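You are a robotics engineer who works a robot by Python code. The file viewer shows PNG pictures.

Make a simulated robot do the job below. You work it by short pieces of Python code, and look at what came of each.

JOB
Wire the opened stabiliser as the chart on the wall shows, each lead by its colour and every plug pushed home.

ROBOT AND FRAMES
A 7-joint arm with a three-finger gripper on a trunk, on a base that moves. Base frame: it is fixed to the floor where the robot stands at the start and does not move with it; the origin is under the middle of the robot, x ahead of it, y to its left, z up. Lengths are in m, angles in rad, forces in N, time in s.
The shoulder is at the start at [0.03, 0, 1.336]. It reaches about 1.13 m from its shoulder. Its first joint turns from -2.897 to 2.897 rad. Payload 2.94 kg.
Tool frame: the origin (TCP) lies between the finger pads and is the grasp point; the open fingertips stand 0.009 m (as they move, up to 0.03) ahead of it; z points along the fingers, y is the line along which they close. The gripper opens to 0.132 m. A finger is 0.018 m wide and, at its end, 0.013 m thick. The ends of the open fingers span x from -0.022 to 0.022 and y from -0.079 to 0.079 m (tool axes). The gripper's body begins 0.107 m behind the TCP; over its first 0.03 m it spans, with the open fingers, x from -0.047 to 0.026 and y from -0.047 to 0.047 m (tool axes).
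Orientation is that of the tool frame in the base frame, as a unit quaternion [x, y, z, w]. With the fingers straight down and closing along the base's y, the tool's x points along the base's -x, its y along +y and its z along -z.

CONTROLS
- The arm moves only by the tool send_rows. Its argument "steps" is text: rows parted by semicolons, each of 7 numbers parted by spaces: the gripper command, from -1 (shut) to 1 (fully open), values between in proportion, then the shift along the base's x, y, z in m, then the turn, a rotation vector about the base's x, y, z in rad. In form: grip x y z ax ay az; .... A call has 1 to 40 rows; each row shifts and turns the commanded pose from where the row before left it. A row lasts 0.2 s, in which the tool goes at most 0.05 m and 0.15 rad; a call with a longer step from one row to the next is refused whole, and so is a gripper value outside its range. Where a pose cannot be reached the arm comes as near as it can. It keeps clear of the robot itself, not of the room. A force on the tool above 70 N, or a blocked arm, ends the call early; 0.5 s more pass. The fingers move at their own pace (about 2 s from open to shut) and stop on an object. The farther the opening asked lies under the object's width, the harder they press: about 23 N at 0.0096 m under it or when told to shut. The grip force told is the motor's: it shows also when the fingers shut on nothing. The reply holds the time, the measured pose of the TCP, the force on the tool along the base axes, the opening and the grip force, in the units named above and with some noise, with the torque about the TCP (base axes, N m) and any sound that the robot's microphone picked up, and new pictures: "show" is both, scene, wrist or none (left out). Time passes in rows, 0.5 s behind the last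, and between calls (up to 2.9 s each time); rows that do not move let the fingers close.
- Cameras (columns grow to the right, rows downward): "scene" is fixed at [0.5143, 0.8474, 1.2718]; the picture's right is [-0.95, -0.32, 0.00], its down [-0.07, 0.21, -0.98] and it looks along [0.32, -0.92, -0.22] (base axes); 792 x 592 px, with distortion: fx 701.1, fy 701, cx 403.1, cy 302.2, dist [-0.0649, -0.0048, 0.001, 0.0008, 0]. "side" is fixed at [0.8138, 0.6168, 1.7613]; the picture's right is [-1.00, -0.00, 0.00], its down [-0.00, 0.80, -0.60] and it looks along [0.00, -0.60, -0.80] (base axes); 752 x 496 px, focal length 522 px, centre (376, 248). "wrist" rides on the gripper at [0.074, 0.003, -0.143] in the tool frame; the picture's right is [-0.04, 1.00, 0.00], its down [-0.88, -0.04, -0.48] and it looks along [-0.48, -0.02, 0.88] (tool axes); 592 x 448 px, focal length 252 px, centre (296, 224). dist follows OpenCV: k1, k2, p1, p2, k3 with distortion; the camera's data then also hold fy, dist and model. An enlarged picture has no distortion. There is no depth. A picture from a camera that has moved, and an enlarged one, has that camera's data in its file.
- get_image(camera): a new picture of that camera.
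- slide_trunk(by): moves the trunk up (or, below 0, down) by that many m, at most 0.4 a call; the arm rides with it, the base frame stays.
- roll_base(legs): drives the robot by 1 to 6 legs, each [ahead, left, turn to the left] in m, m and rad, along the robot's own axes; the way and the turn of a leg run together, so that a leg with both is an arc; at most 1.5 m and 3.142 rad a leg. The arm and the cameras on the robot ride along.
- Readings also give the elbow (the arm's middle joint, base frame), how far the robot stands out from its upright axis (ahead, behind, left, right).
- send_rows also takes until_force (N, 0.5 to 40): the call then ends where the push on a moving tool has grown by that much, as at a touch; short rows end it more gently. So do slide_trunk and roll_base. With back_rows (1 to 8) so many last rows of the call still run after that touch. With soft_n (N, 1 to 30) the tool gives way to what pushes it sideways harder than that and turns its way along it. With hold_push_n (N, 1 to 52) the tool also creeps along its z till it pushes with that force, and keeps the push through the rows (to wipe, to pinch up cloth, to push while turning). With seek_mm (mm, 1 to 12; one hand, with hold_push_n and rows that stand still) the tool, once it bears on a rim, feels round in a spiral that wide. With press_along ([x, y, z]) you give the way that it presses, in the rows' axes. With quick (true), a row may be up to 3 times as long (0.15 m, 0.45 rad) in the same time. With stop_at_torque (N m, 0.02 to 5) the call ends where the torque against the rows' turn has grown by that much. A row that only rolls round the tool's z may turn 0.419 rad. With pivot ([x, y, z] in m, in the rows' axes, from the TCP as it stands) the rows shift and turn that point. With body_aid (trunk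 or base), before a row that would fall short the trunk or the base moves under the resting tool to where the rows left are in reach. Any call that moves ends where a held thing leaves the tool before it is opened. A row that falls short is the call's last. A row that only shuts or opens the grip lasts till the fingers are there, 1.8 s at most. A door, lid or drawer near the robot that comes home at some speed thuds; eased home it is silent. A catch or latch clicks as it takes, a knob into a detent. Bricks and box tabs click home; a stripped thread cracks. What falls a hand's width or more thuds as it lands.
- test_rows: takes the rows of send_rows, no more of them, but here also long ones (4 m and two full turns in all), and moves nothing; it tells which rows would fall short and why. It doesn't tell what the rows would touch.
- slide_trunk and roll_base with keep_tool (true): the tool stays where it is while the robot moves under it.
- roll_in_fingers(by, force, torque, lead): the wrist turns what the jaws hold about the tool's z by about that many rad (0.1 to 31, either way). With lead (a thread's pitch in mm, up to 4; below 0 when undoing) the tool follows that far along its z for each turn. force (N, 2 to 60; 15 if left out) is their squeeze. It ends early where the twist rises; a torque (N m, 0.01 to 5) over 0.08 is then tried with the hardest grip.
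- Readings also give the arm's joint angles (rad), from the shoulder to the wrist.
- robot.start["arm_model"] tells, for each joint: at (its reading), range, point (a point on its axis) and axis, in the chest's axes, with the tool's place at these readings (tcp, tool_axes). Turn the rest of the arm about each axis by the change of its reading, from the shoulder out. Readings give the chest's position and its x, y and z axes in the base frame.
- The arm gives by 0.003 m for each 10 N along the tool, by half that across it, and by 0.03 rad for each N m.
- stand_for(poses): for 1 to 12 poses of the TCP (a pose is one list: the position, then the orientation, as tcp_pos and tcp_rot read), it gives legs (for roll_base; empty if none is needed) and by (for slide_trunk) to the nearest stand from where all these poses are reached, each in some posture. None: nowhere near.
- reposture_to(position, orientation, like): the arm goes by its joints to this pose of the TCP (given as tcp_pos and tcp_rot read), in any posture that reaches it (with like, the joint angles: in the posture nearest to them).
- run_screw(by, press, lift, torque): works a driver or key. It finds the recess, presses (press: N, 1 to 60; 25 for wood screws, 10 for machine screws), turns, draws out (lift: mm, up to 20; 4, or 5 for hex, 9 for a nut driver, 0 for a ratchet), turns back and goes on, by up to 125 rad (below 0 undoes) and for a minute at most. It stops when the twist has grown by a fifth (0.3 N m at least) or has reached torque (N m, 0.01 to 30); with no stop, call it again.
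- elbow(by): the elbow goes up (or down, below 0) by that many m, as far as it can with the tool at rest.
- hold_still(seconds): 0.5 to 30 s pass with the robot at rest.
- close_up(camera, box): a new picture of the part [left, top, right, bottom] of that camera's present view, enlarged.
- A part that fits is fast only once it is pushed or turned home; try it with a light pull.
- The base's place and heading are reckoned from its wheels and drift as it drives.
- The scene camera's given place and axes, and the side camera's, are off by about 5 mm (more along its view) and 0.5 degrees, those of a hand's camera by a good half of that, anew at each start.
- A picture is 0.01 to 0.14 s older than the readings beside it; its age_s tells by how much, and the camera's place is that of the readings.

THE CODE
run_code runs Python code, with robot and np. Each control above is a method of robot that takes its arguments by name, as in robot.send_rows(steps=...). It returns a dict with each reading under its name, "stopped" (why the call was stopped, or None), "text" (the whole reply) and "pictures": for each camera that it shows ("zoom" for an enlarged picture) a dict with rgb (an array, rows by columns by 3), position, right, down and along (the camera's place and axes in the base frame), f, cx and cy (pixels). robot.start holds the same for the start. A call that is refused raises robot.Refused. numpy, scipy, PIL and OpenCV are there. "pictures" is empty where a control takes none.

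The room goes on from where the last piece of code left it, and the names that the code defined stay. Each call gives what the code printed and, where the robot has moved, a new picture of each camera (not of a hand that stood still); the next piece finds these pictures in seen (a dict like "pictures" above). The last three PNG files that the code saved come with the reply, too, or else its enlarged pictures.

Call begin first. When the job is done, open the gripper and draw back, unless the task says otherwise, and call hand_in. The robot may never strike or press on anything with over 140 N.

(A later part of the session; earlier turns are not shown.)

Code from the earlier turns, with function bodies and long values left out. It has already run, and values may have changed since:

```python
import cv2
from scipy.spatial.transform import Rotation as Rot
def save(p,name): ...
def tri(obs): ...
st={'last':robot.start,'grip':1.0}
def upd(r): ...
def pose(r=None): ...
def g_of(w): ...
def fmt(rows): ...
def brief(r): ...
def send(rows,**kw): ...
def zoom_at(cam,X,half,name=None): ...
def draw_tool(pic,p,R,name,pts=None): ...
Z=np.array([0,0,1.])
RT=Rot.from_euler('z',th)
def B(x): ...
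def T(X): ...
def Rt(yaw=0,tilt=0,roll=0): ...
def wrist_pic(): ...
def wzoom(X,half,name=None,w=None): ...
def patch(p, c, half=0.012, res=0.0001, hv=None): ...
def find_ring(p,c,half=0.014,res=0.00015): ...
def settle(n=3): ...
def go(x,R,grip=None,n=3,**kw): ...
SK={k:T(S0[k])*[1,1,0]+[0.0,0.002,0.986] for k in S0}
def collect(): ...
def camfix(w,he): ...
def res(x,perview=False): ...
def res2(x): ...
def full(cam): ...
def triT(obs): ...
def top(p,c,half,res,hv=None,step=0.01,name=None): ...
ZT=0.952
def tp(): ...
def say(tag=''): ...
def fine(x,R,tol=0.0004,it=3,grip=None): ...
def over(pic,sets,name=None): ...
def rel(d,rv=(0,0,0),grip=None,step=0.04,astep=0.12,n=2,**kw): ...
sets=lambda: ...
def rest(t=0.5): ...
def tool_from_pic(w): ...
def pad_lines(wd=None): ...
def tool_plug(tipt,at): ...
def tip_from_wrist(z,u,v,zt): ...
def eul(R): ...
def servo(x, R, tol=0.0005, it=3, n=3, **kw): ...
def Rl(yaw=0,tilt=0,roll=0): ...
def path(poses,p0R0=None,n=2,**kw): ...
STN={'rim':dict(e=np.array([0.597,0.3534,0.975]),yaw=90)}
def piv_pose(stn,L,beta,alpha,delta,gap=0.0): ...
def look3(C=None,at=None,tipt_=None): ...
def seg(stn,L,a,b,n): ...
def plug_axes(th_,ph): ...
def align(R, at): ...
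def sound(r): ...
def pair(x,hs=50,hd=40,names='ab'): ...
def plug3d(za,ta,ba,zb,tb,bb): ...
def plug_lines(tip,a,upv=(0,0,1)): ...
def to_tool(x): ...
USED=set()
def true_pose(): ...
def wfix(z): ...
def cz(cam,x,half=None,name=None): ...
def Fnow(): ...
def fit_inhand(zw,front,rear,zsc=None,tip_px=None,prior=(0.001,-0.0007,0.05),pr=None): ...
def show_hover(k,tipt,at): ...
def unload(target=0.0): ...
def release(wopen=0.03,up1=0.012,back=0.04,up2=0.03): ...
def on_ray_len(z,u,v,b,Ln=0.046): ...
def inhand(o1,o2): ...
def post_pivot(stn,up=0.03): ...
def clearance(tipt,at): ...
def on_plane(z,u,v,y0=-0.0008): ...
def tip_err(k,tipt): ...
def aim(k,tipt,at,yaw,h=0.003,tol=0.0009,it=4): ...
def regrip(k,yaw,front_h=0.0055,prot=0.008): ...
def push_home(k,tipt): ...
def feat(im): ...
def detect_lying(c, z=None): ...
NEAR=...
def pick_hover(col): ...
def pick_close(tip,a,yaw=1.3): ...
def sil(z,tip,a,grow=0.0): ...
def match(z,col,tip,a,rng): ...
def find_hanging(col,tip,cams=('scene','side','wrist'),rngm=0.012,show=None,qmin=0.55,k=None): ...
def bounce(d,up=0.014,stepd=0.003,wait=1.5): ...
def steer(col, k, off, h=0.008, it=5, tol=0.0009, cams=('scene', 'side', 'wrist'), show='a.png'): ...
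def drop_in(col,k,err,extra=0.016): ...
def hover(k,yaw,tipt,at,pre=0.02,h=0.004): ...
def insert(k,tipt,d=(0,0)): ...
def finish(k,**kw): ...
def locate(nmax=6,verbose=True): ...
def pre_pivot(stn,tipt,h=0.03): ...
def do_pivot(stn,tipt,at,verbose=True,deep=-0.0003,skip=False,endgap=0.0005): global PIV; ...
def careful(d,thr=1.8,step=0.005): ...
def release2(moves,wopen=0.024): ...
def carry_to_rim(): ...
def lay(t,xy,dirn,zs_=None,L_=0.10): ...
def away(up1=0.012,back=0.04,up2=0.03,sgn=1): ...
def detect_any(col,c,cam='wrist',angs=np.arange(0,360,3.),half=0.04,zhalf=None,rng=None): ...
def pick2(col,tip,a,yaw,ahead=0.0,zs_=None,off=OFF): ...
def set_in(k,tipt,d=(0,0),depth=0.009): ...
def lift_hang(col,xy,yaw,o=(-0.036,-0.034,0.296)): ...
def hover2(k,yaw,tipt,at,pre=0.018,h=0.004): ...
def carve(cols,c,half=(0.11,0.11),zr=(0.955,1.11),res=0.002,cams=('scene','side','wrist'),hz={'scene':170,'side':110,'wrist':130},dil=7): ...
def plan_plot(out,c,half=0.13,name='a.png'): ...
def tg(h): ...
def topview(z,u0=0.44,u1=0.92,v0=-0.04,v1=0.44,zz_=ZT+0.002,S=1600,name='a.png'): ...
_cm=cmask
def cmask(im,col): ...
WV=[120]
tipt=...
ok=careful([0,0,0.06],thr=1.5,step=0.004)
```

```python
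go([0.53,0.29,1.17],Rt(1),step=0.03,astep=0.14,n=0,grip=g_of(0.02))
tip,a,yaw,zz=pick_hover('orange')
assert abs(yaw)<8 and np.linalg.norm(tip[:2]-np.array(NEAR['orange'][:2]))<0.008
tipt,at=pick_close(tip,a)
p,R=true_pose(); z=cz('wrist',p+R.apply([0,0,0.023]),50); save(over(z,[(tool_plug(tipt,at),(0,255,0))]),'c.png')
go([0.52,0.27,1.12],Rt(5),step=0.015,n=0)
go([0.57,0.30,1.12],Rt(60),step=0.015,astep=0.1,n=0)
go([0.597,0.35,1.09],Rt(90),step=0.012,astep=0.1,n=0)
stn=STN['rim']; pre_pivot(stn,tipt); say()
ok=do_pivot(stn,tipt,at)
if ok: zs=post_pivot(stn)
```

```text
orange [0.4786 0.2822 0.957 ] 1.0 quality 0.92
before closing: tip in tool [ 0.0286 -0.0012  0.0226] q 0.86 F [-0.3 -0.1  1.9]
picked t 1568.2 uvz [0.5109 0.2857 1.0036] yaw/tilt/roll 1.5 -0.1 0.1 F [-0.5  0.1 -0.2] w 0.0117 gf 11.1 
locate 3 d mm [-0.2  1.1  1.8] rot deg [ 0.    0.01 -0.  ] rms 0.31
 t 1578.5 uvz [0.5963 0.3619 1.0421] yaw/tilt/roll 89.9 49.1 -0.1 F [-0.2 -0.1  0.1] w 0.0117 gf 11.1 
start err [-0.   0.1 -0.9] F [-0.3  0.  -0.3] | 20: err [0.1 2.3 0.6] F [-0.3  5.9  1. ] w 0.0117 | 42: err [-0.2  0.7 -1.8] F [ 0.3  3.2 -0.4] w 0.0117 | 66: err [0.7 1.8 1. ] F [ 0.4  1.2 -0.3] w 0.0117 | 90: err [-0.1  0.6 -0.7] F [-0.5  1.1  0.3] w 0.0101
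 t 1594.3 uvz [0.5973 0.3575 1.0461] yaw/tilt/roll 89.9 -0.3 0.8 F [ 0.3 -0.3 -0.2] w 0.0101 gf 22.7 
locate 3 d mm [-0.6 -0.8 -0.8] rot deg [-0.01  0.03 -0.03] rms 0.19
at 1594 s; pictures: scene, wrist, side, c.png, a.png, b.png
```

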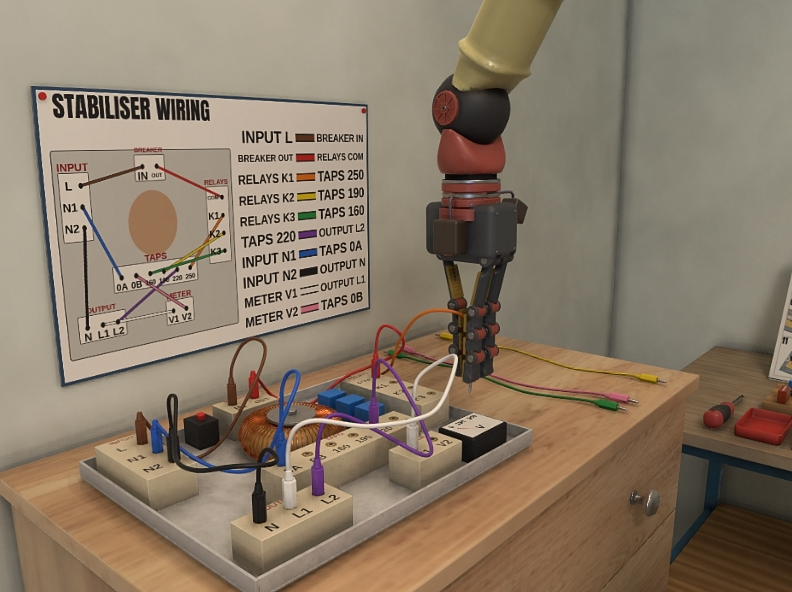

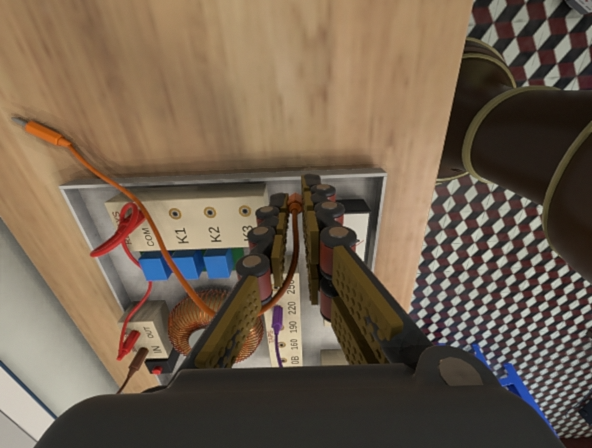

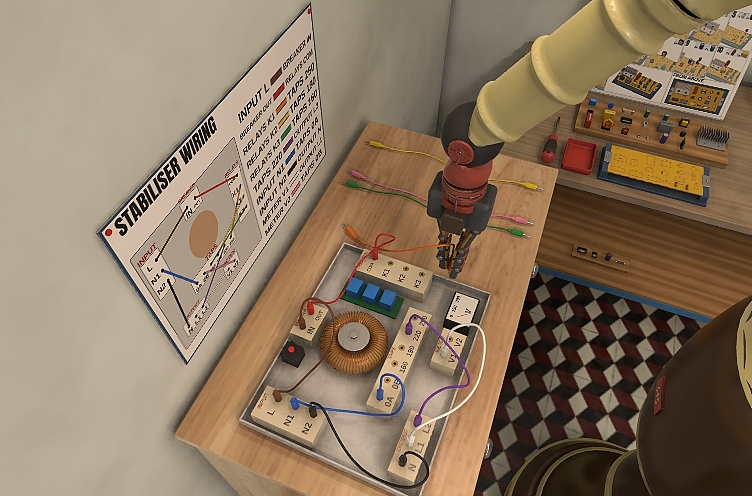

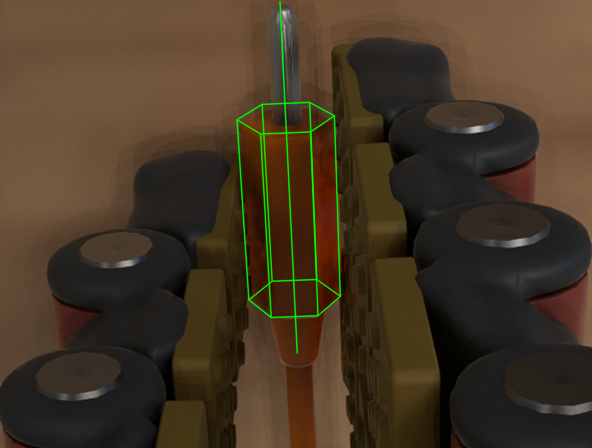

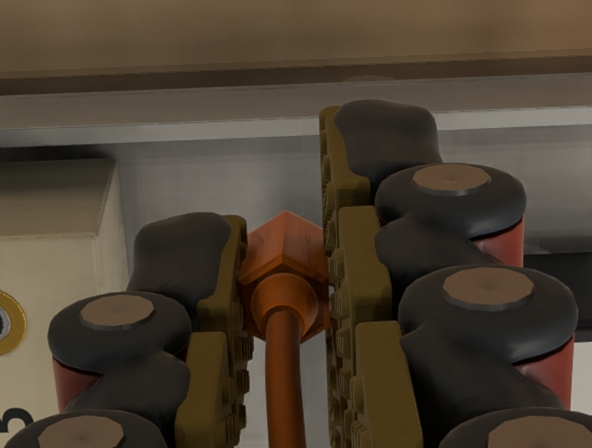

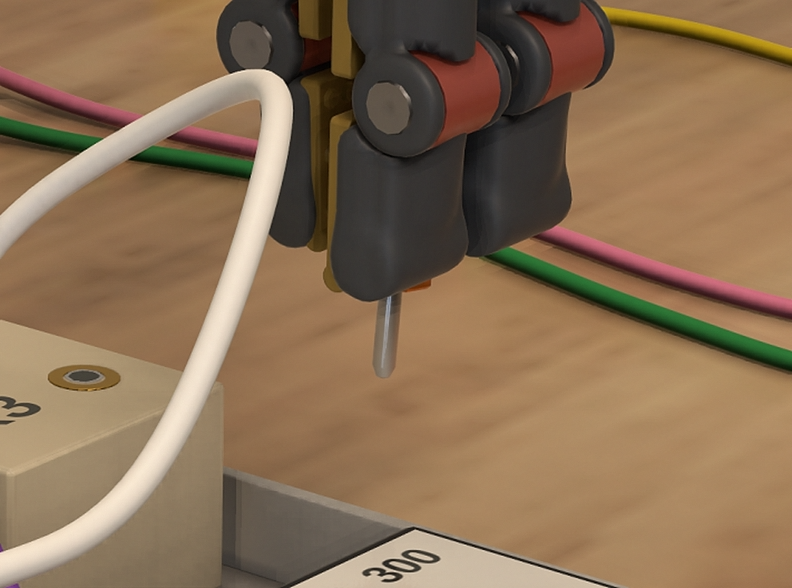

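```python
tipt,at=fit_inhand(zs[0],(287,210),(284,254),zs[1],(383,377),prior=(0.0,-0.0007,0.045)); clearance(tipt,at)
go([0.59,0.28,1.08],Rt(25),step=0.010,astep=0.09,n=0)
go([0.62,0.24,1.14],Rt(10),step=0.010,astep=0.09,n=0)
go([0.72,0.25,1.25],Rt(10),step=0.012,astep=0.09,n=0)
go([0.73,0.25,1.32],Rt(0),step=0.010,astep=0.09,n=0)
go([0.71,0.24,1.32],Rt(-55),step=0.010,astep=0.07,n=0); rest(2.5); say()
st['corr']=(np.zeros(3),Rot.identity()); p,R=true_pose()
t,qs,e=find_hanging('orange',p+R.apply([-0.042,-0.008,0.285]),rngm=0.03,show='a.png'); print(t,qs,e,None if t is None else R.inv().apply(t-p))
```

```text
tip [-0.0009 -0.      0.0452] angles [-9.5456 -0.4216] res [-0.  -0.1  0.   0.  -0.2 -0.1]
lead above front face 6.3 mm, beside axis 19.8
trail above front face -1.0 mm, beside axis -23.6
thumb- above front face 1.2 mm, beside axis -10.8
 t 1611.8 uvz [0.7106 0.2391 1.3212] yaw/tilt/roll -55.0 0.1 -0.3 F [-0.2  0.2 -0.2] w 0.0101 gf 21.8 
[0.723  0.2038 1.0416] [0.86, 0.92, 0.79] [0.0002, 0.0002, 0.0] [-0.0343 -0.0078  0.2795]
at 1612 s; pictures: scene, wrist, side, a.png
```

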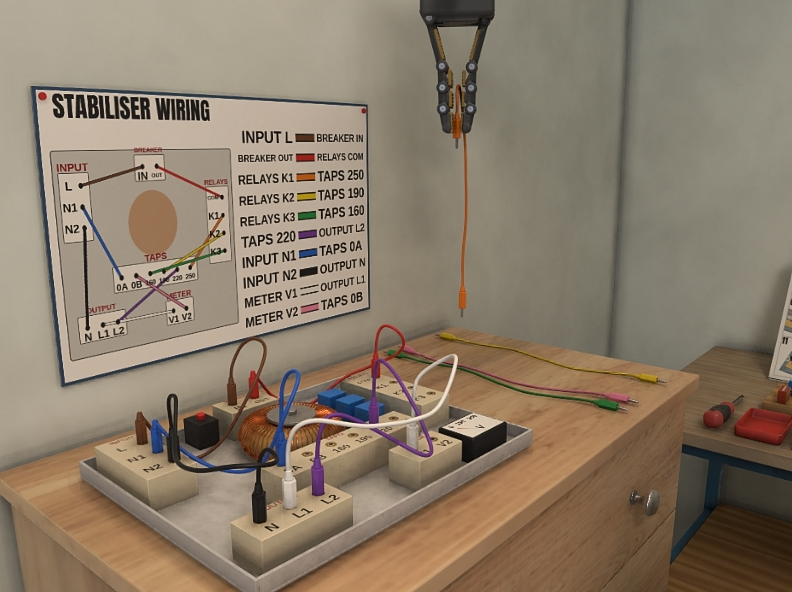

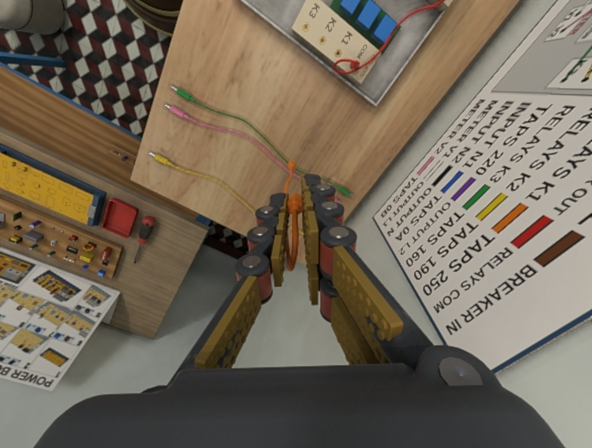

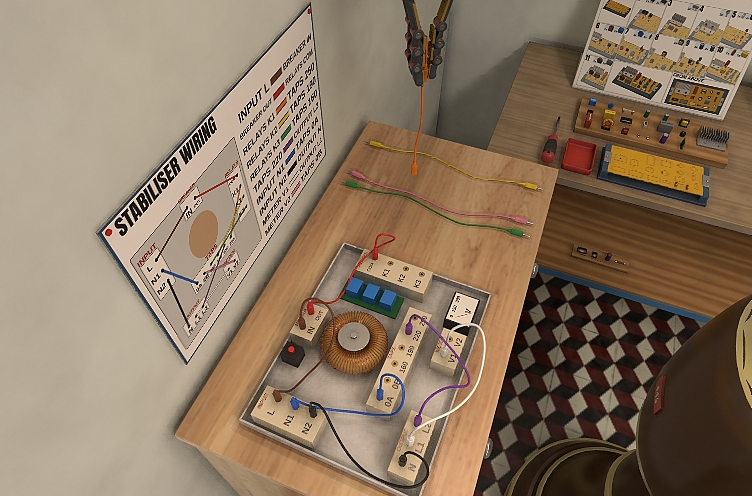

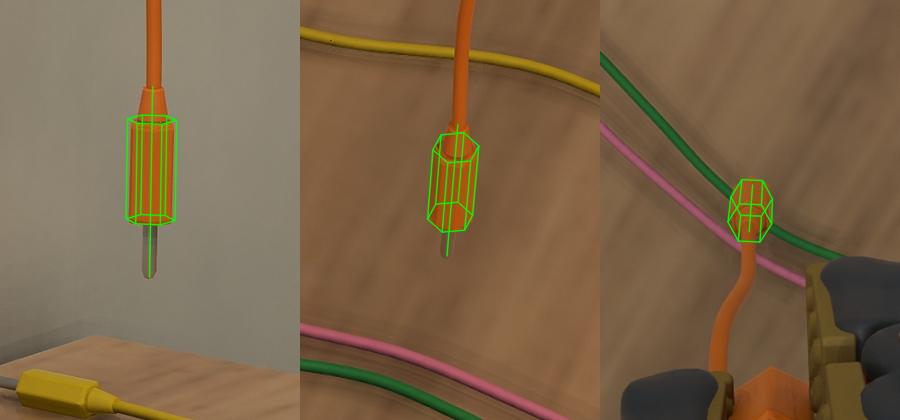

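```python
lay(t,(0.742,0.197),(-0.45,1))
Ri=align(Rl(-25),at)
go(np.array([0.635,0.41,1.05])-Ri.apply(tipt),RT*Ri,step=0.008,astep=0.06,n=0)
Ri=align(Rl(-5),at)
go(SK['250']+[0,-0.012,0.022]-Ri.apply(tipt),RT*Ri,step=0.007,astep=0.06,n=0)
hover2('250',-5,tipt,at); zs=show_hover('250',tipt,at); say()
```

```text
locate 5 d mm [-1.7 -0.5 -0.8] rot deg [ 0.04  0.02 -0.06] rms 0.26
tip err mm [0.7 0.3 4.1] F [-0.  -0.4  0. ] iters 2
 t 1630.7 uvz [0.6293 0.4613 1.0431] yaw/tilt/roll -5.1 -9.7 -0.2 F [-0.  -0.4  0. ] w 0.0101 gf 22.5
at 1631 s; pictures: scene, wrist, side, a.png
```

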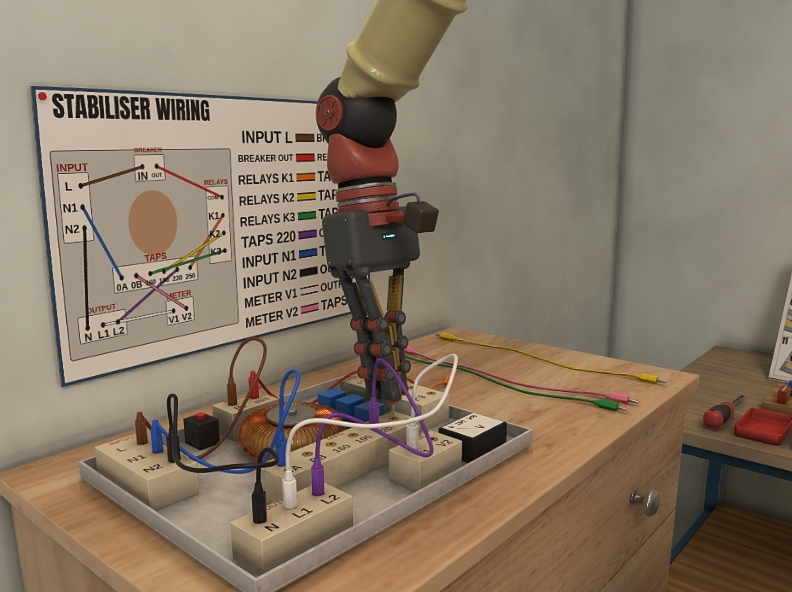

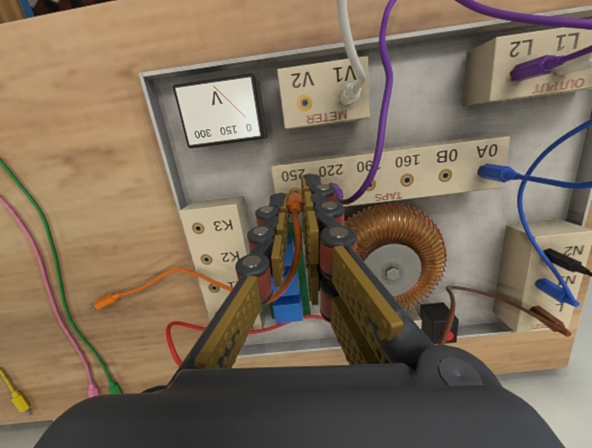

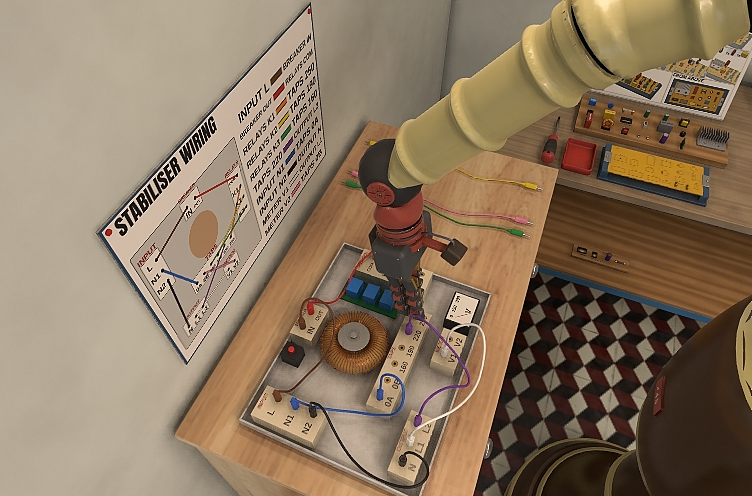

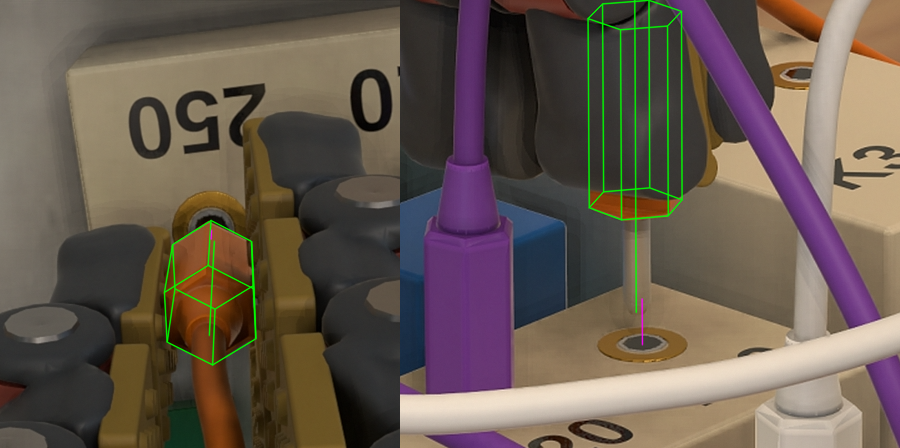

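```python
ok=set_in('250',tipt,d=(-0.0006,-0.0003))
if ok:
    tipt=regrip('250',-3,prot=0.009); at=np.array([0,0,1.])
    zs=show_hover('250',tipt,at); say()
```

```text
entered [-1.3 -2.4 -3.2] [0.2 1.  2.5]
set in [-1.3 -1.7 -9.5] [-0.4  1.4  7.5]
regrip err [-0.4  0.7 -1.5] [ 0.1 -0.2 -0. ]
 t 1639.7 uvz [0.6208 0.4615 1.0365] yaw/tilt/roll -3.0 0.5 -0.0 F [ 0.1 -0.2 -0. ] w 0.0167 gf 0.0
at 1640 s; pictures: scene, wrist, side, a.png
```

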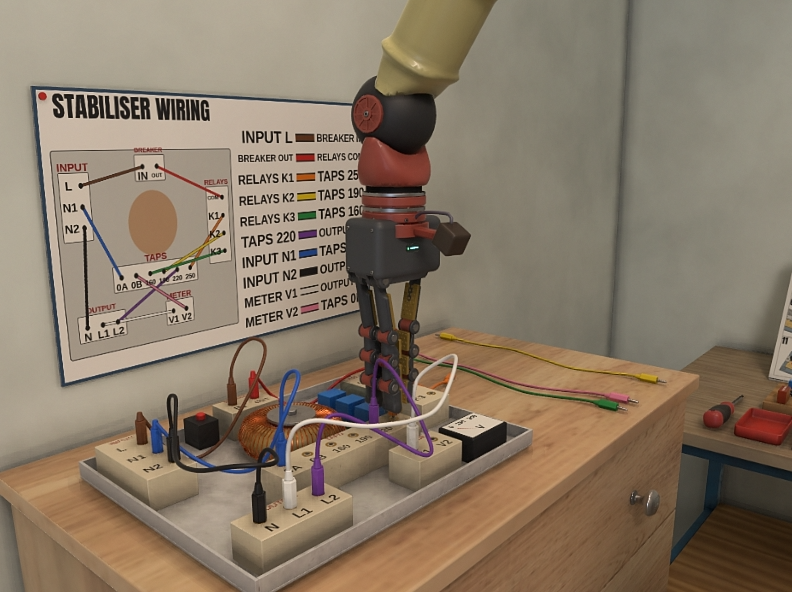

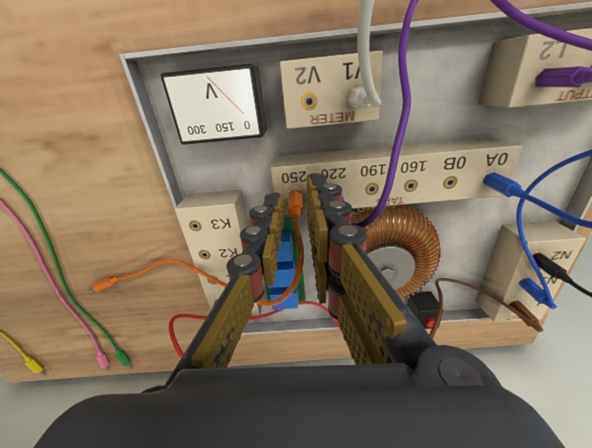

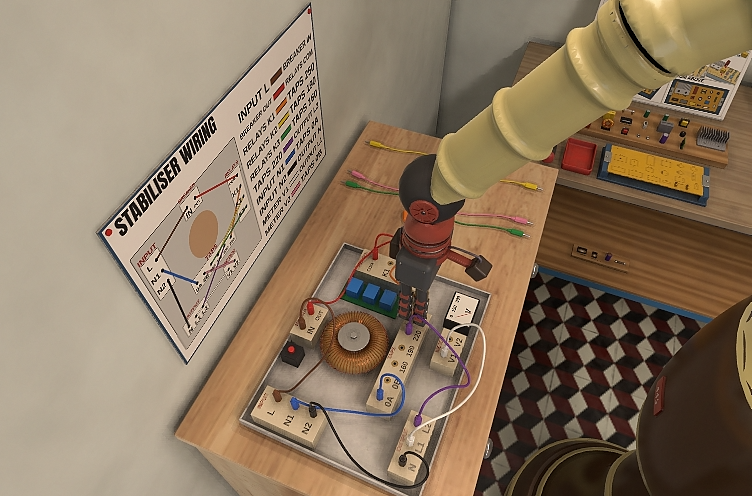

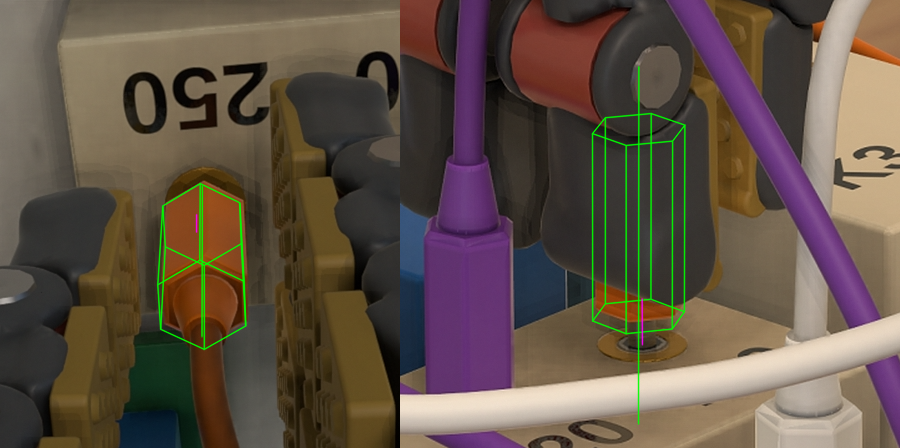

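```python
send([[-1,0,0,0,0,0,0]]*3)
ok=push_home('250',tipt)
if ok:
    USED.add('250'); ok=release2(away(0.002,0.030,0.0),wopen=0.016); print(ok)
    if ok:
        ok=careful([0,-0.008,0.03],thr=1.5,step=0.004) and careful([0,-0.005,0.07],thr=1.5,step=0.005); print(ok); say()
```

```text
0.3mm [-2.3 -1.6  8.5] | 0.9mm [-1.4 -1.7 10.5] | 4.7mm [ 0.1 -1.9  7.5] SNAP | 5.1mm [-1.  -2.  10.3] | 5.2mm [-2.  -2.1 15.3]
tip now [ -0.5  -0.3 -13.5] ['heard: snap'] None
unloaded F [2.3 0.1 0.1] [0.6207 0.4597 1.0316]
released t 1655.5 uvz [0.5907 0.4631 1.0333] yaw/tilt/roll -3.1 0.6 -0.1 F [-0.3 -0.8 -0.2] w 0.0155 gf 0.0 
True
True
 t 1660.9 uvz [0.591  0.4498 1.1343] yaw/tilt/roll -3.1 0.5 -0.1 F [-0.6 -0.4 -0.3] w 0.0155 gf 0.1
at 1661 s; pictures: scene, wrist, side
```

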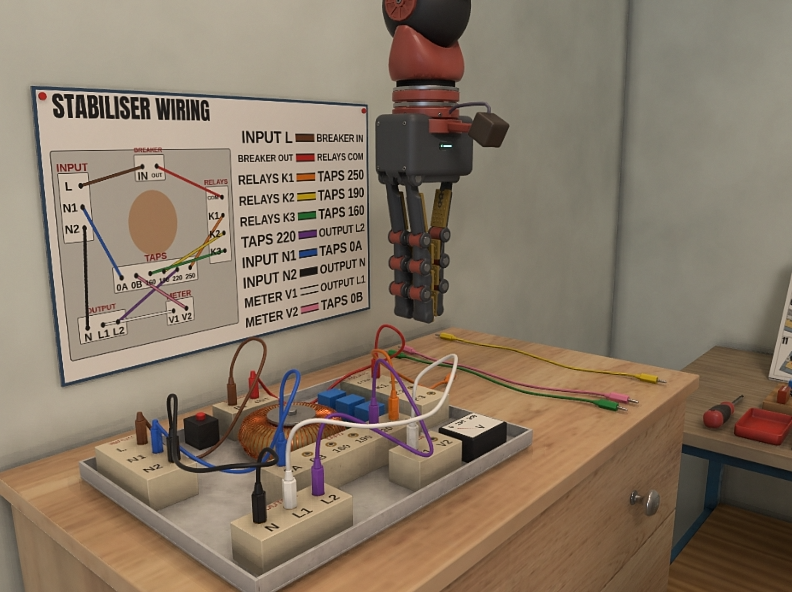

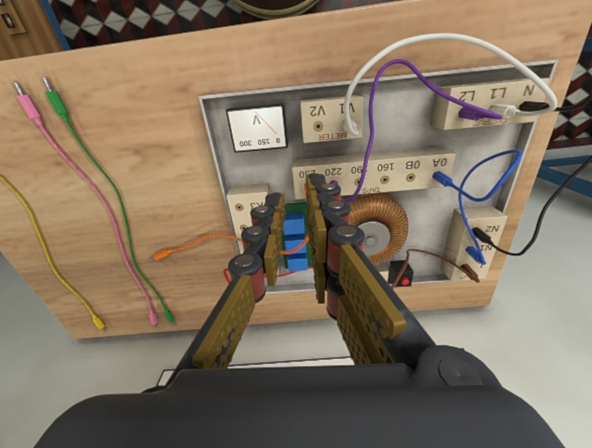

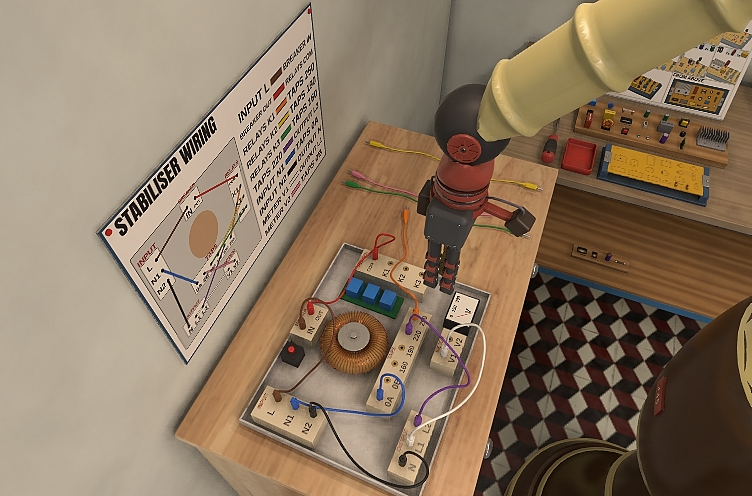

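```python
def cmask(im,col):
    if col not in('white','orange'): return _cm(im,col)
    h=cv2.cvtColor(cv2.GaussianBlur(im,(3,3),0),cv2.COLOR_RGB2HSV).astype(int)
    if col=='orange': return ((h[...,0]>=5)&(h[...,0]<=15)&(h[...,1]>180)&(h[...,2]>45)).astype(np.float32)
    return ((h[...,1]<62)&(h[...,2]>WV[0])).astype(np.float32)
def goto_far(col,c,yaw0):
    go([c[0]-0.03,c[1]+0.03,1.16],Rt(yaw0*0.6),step=0.02,astep=0.14,n=0,grip=g_of(0.02))
    ex=Rl(yaw0).apply([1,0,0]); q0=np.array([c[0],c[1],1.07])-ex*0.02
    go(q0,Rt(yaw0),step=0.02,astep=0.14,n=3); st['corr']=(np.zeros(3),Rot.identity()); true_pose(); say()
    c=np.array([c[0],c[1],ZT+0.005])
    tip,a,yaw,q,zz=detect_any(col,c,'wrist',np.arange(yaw0-50,yaw0+50,3.)); print(tip,a,yaw,q)
    save(over(zz,[(plug_lines(tip,a),(0,255,255) if col=='green' else (0,255,0))]),'a.png'); return tip,a,yaw
rel([0,-0.02,0.03],step=0.02,n=0)
tip,a,yaw=goto_far('orange',(0.73,0.228),112)
```

```text
t 1667.0 uvz [0.7221 0.2478 1.0703] yaw/tilt/roll 112.1 0.2 0.3 F [ 0.1 -0.3 -0.4] w 0.0198 gf 0.1 
[0.7356 0.2021 0.957 ] [ 0.342  -0.9397 -0.    ] 110.0 0.9376379690949227
at 1667 s; pictures: scene, wrist, side, a.png
```

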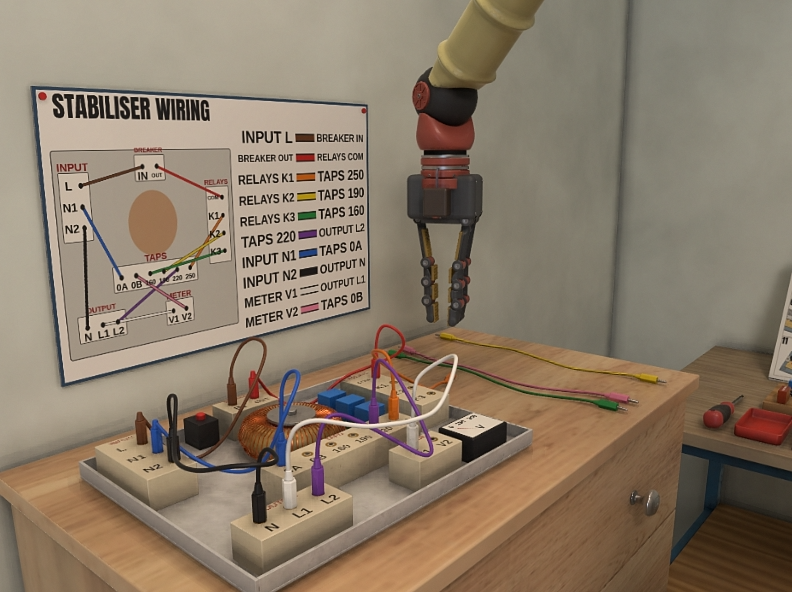

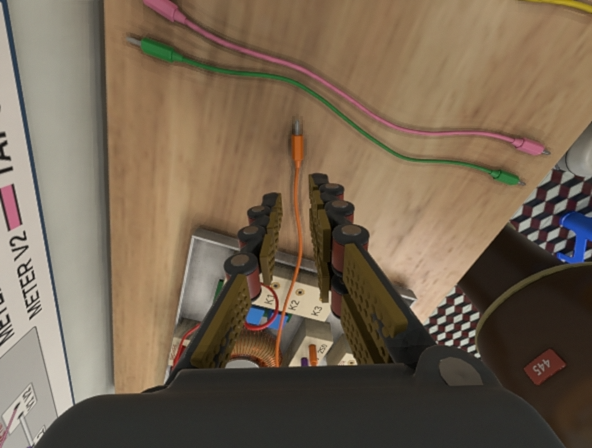

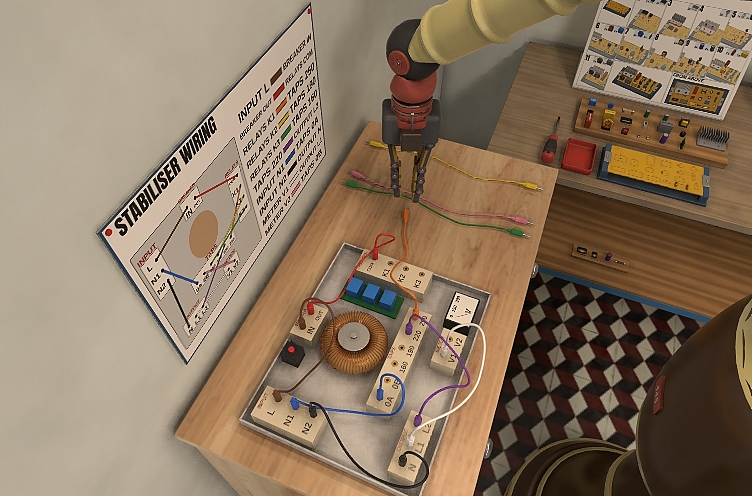

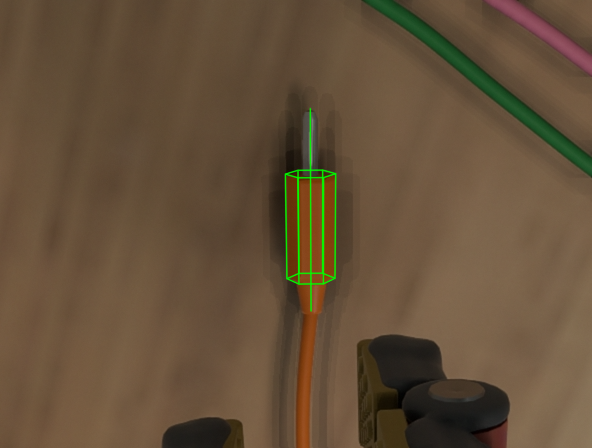

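```python
cen=tip-a*0.026
go([cen[0],cen[1],1.02],Rt(yaw),step=0.015,n=2); true_pose()
tipt,at=pick2('orange',tip,a,yaw,off=0.0285)
p,R=true_pose(); z=cz('wrist',p+R.apply([0,0,0.023]),50); save(over(z,[(tool_plug(tipt,at),(0,255,0))]),'a.png')
go([0.70,0.25,1.07],Rt(90),step=0.012,astep=0.08,n=0)
go([0.60,0.28,1.08],Rt(65),step=0.012,astep=0.08,n=0)
go([0.597,0.34,1.08],Rt(80),step=0.012,astep=0.08,n=0)
stn=STN['rim']; pre_pivot(stn,tipt); say()
```

```text
before closing: tip in tool [ 0.0283 -0.0009  0.022 ] yaw 110.0 q 0.92 F [-0.4  0.   0.1]
picked t 1678.2 uvz [0.7276 0.2282 1.0037] yaw/tilt/roll 109.9 0.3 0.0 F [-0.1 -0.  -0.1] w 0.0114 gf 12.6 
locate 3 d mm [-1.1  1.6 -0.5] rot deg [0.01 0.05 0.02] rms 0.30
 t 1688.7 uvz [0.5972 0.3615 1.0409] yaw/tilt/roll 89.8 49.1 -0.0 F [ 0.3  0.2 -0.2] w 0.0114 gf 11.9
at 1689 s; pictures: scene, wrist, side, a.png
```

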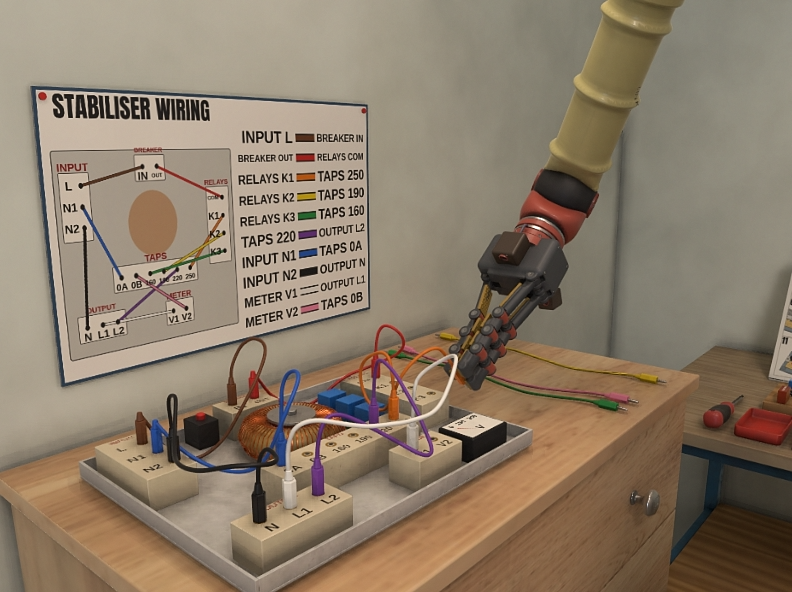

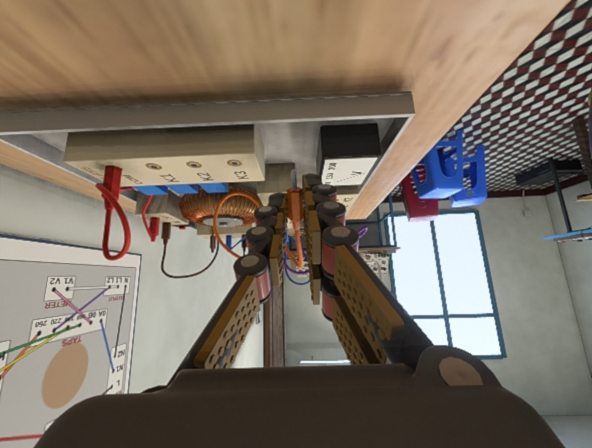

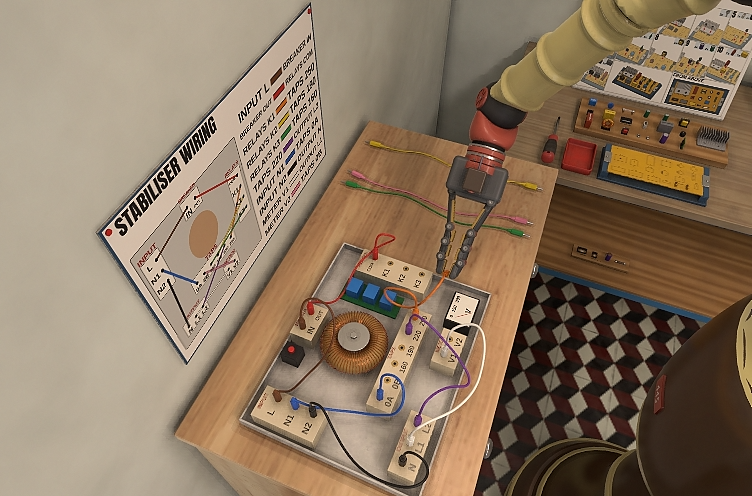

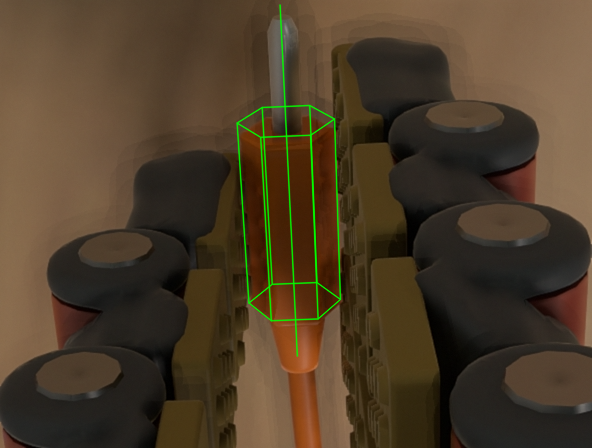

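```python
tipt=np.array([0.0272,-0.0007,0.0225])
ok=do_pivot(stn,tipt,at)
if ok: zs=post_pivot(stn)
```

```text
start err [ 1.3 -1.4  1.3] F [-0.1 -0.3  0.2] | 20: err [-2.   2.7 -0.1] F [0.6 4.8 0.1] w 0.0113 | 42: err [1.8 1.6 0.3] F [0.1 2.6 0.2] w 0.0100 | 66: err [-0.1  1.2  0.6] F [0.4 1.4 0.2] w 0.0100 | 90: err [ 1.  -0.8 -1.6] F [0.1 1.3 0.3] w 0.0100
 t 1704.0 uvz [0.5991 0.3586 1.0441] yaw/tilt/roll 89.8 -0.3 0.1 F [ 0.1 -0.2 -0.1] w 0.01 gf 22.6 
locate 3 d mm [-1.5  0.3 -1.1] rot deg [-0.    0.06 -0.04] rms 0.29
at 1704 s; pictures: scene, wrist, side, a.png, b.png
```

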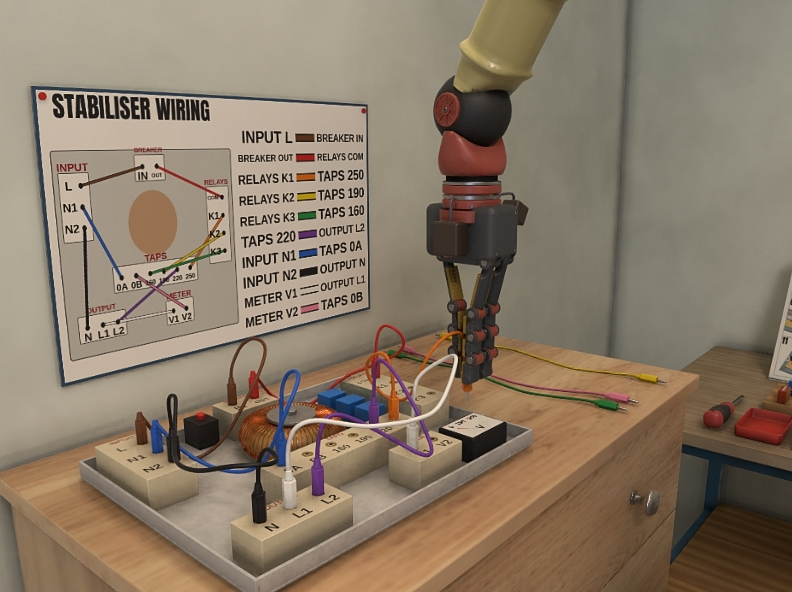

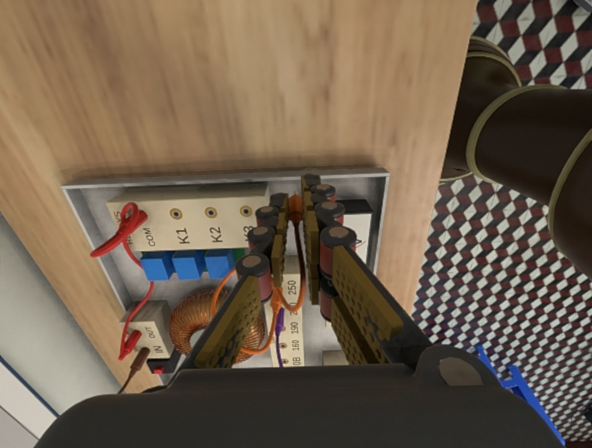

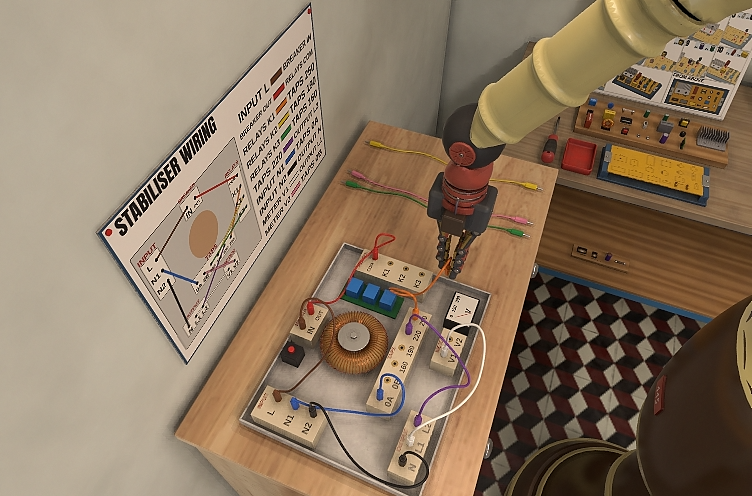

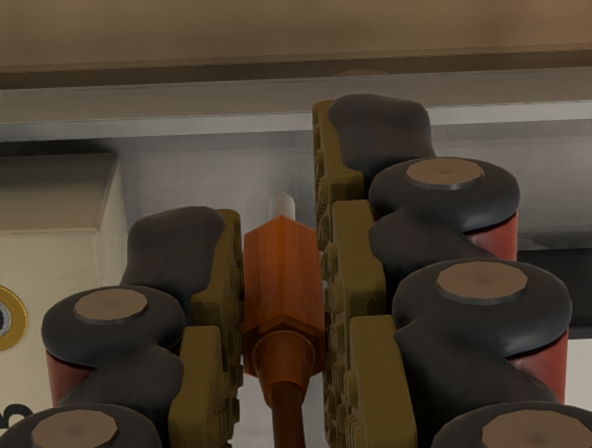

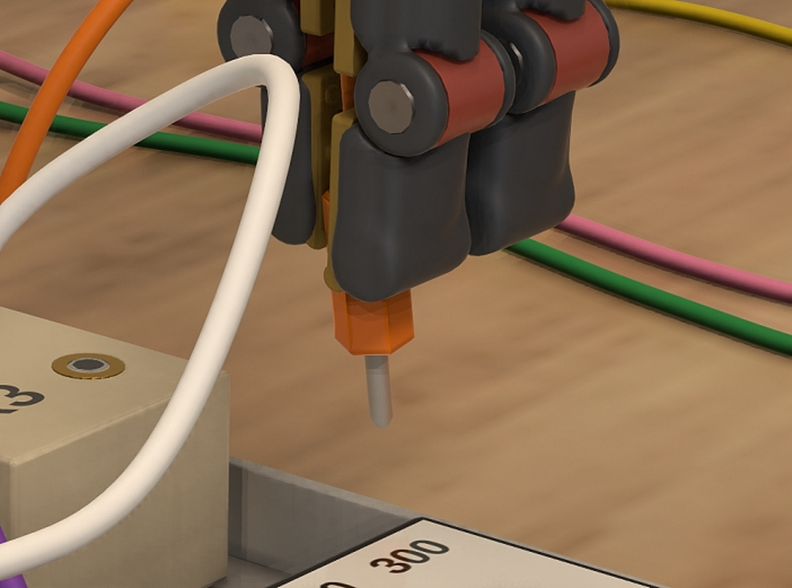

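```python
tipt,at=fit_inhand(zs[0],(281,215),(281,313),zs[1],(382,428),prior=(-0.001,-0.0007,0.053)); clearance(tipt,at)
rel([0,-0.005,0.035],step=0.01,n=0)
Ri=align(Rl(90),at)
go(SK['K1']+[-0.015,-0.005,0.025]-Ri.apply(tipt),RT*Ri,step=0.008,astep=0.06,n=0)
hover2('K1',90,tipt,at); zs=show_hover('K1',tipt,at); say()
```

```text
tip [-0.0008 -0.0002  0.0534] angles [ 7.3284 -0.3883] res [ 0.  -0.1  0.   0.  -0.2 -0.1]
lead above front face 7.8 mm, beside axis 25.8
trail above front face 13.4 mm, beside axis -17.9
thumb- above front face 11.7 mm, beside axis -5.0
locate 3 d mm [-0.6  0.7  0.1] rot deg [-0.01 -0.    0.06] rms 0.16
tip err mm [-0.4  0.   4.8] F [-0.1 -0.   0. ] iters 1
 t 1711.9 uvz [0.7012 0.3652 1.0517] yaw/tilt/roll 89.9 7.3 -0.4 F [-0.1 -0.   0. ] w 0.01 gf 23.1
at 1712 s; pictures: scene, wrist, side, a.png
```

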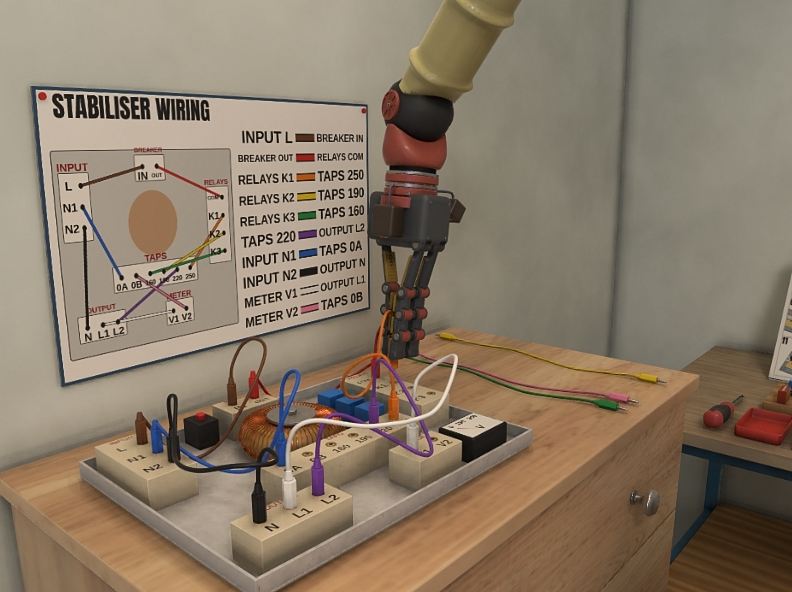

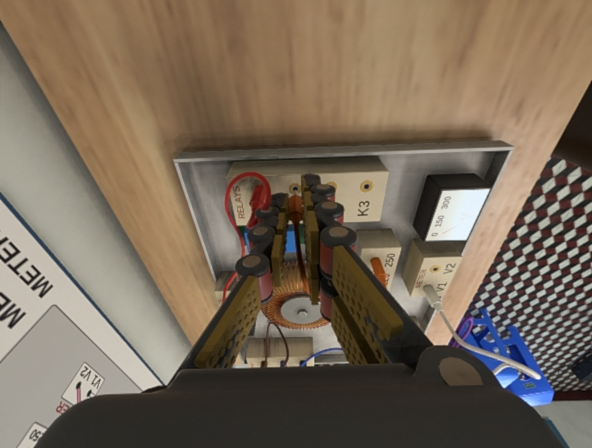

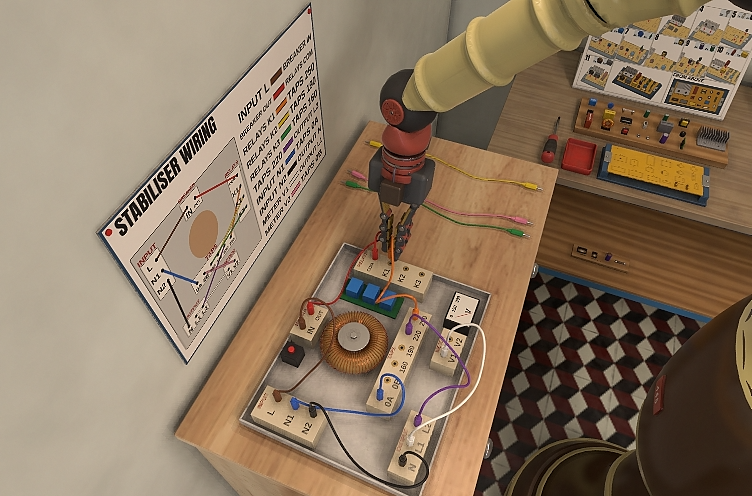

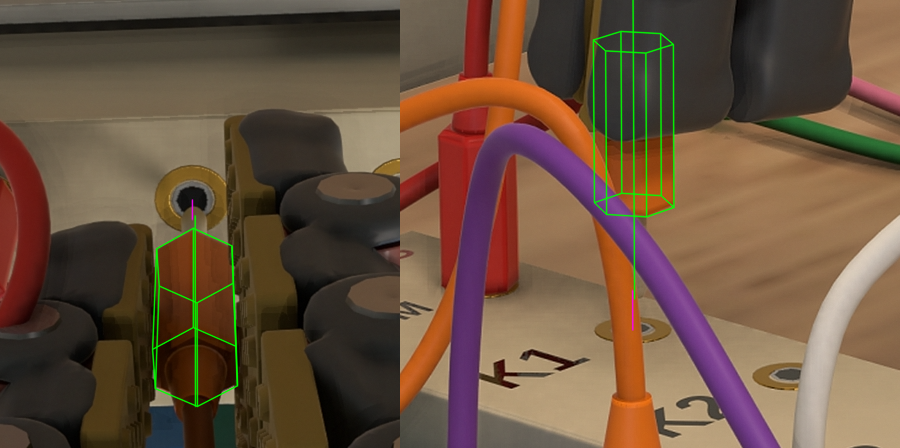

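```python
ok=insert('K1',tipt,d=(0.0003,0))
zs=show_hover('K1',tipt,at)
if ok:
    USED.add('K1'); ok=release2(away(0.002,0.036,0.0),wopen=0.016); print(ok)
    if ok:
        ok=careful([-0.008,-0.005,0.03],thr=1.5,step=0.004) and careful([-0.005,-0.005,0.07],thr=1.5,step=0.005); print(ok); say()
```

```text
entered [-1.1  1.  -2.5] [-1.2  1.2  3.2] None
3.6mm [-1.4 -0.5  3.4] | 7.9mm [-2.5  0.9  7.1] | 7.1mm [-2.6 -0.1  9.1] | 9.6mm [-1.9  1.   7.8] | 11.8mm [-0.1  0.   8.1] SNAP | 12.1mm [-0.9 -0.1 13.1]
tip now [ -0.3  -0.1 -12.3] ['heard: snap'] None
unloaded F [ 3.3  0.3 -0.9] [0.7018 0.3662 1.032 ]
released t 1728.7 uvz [0.7002 0.3313 1.0343] yaw/tilt/roll 90.0 7.2 -0.4 F [0.2 0.5 0. ] w 0.0161 gf 0.0 
True
True
 t 1734.3 uvz [0.6874 0.3193 1.1342] yaw/tilt/roll 90.1 7.2 -0.2 F [0.1 0.2 0.3] w 0.0161 gf 0.1
at 1734 s; pictures: scene, wrist, side, a.png
```

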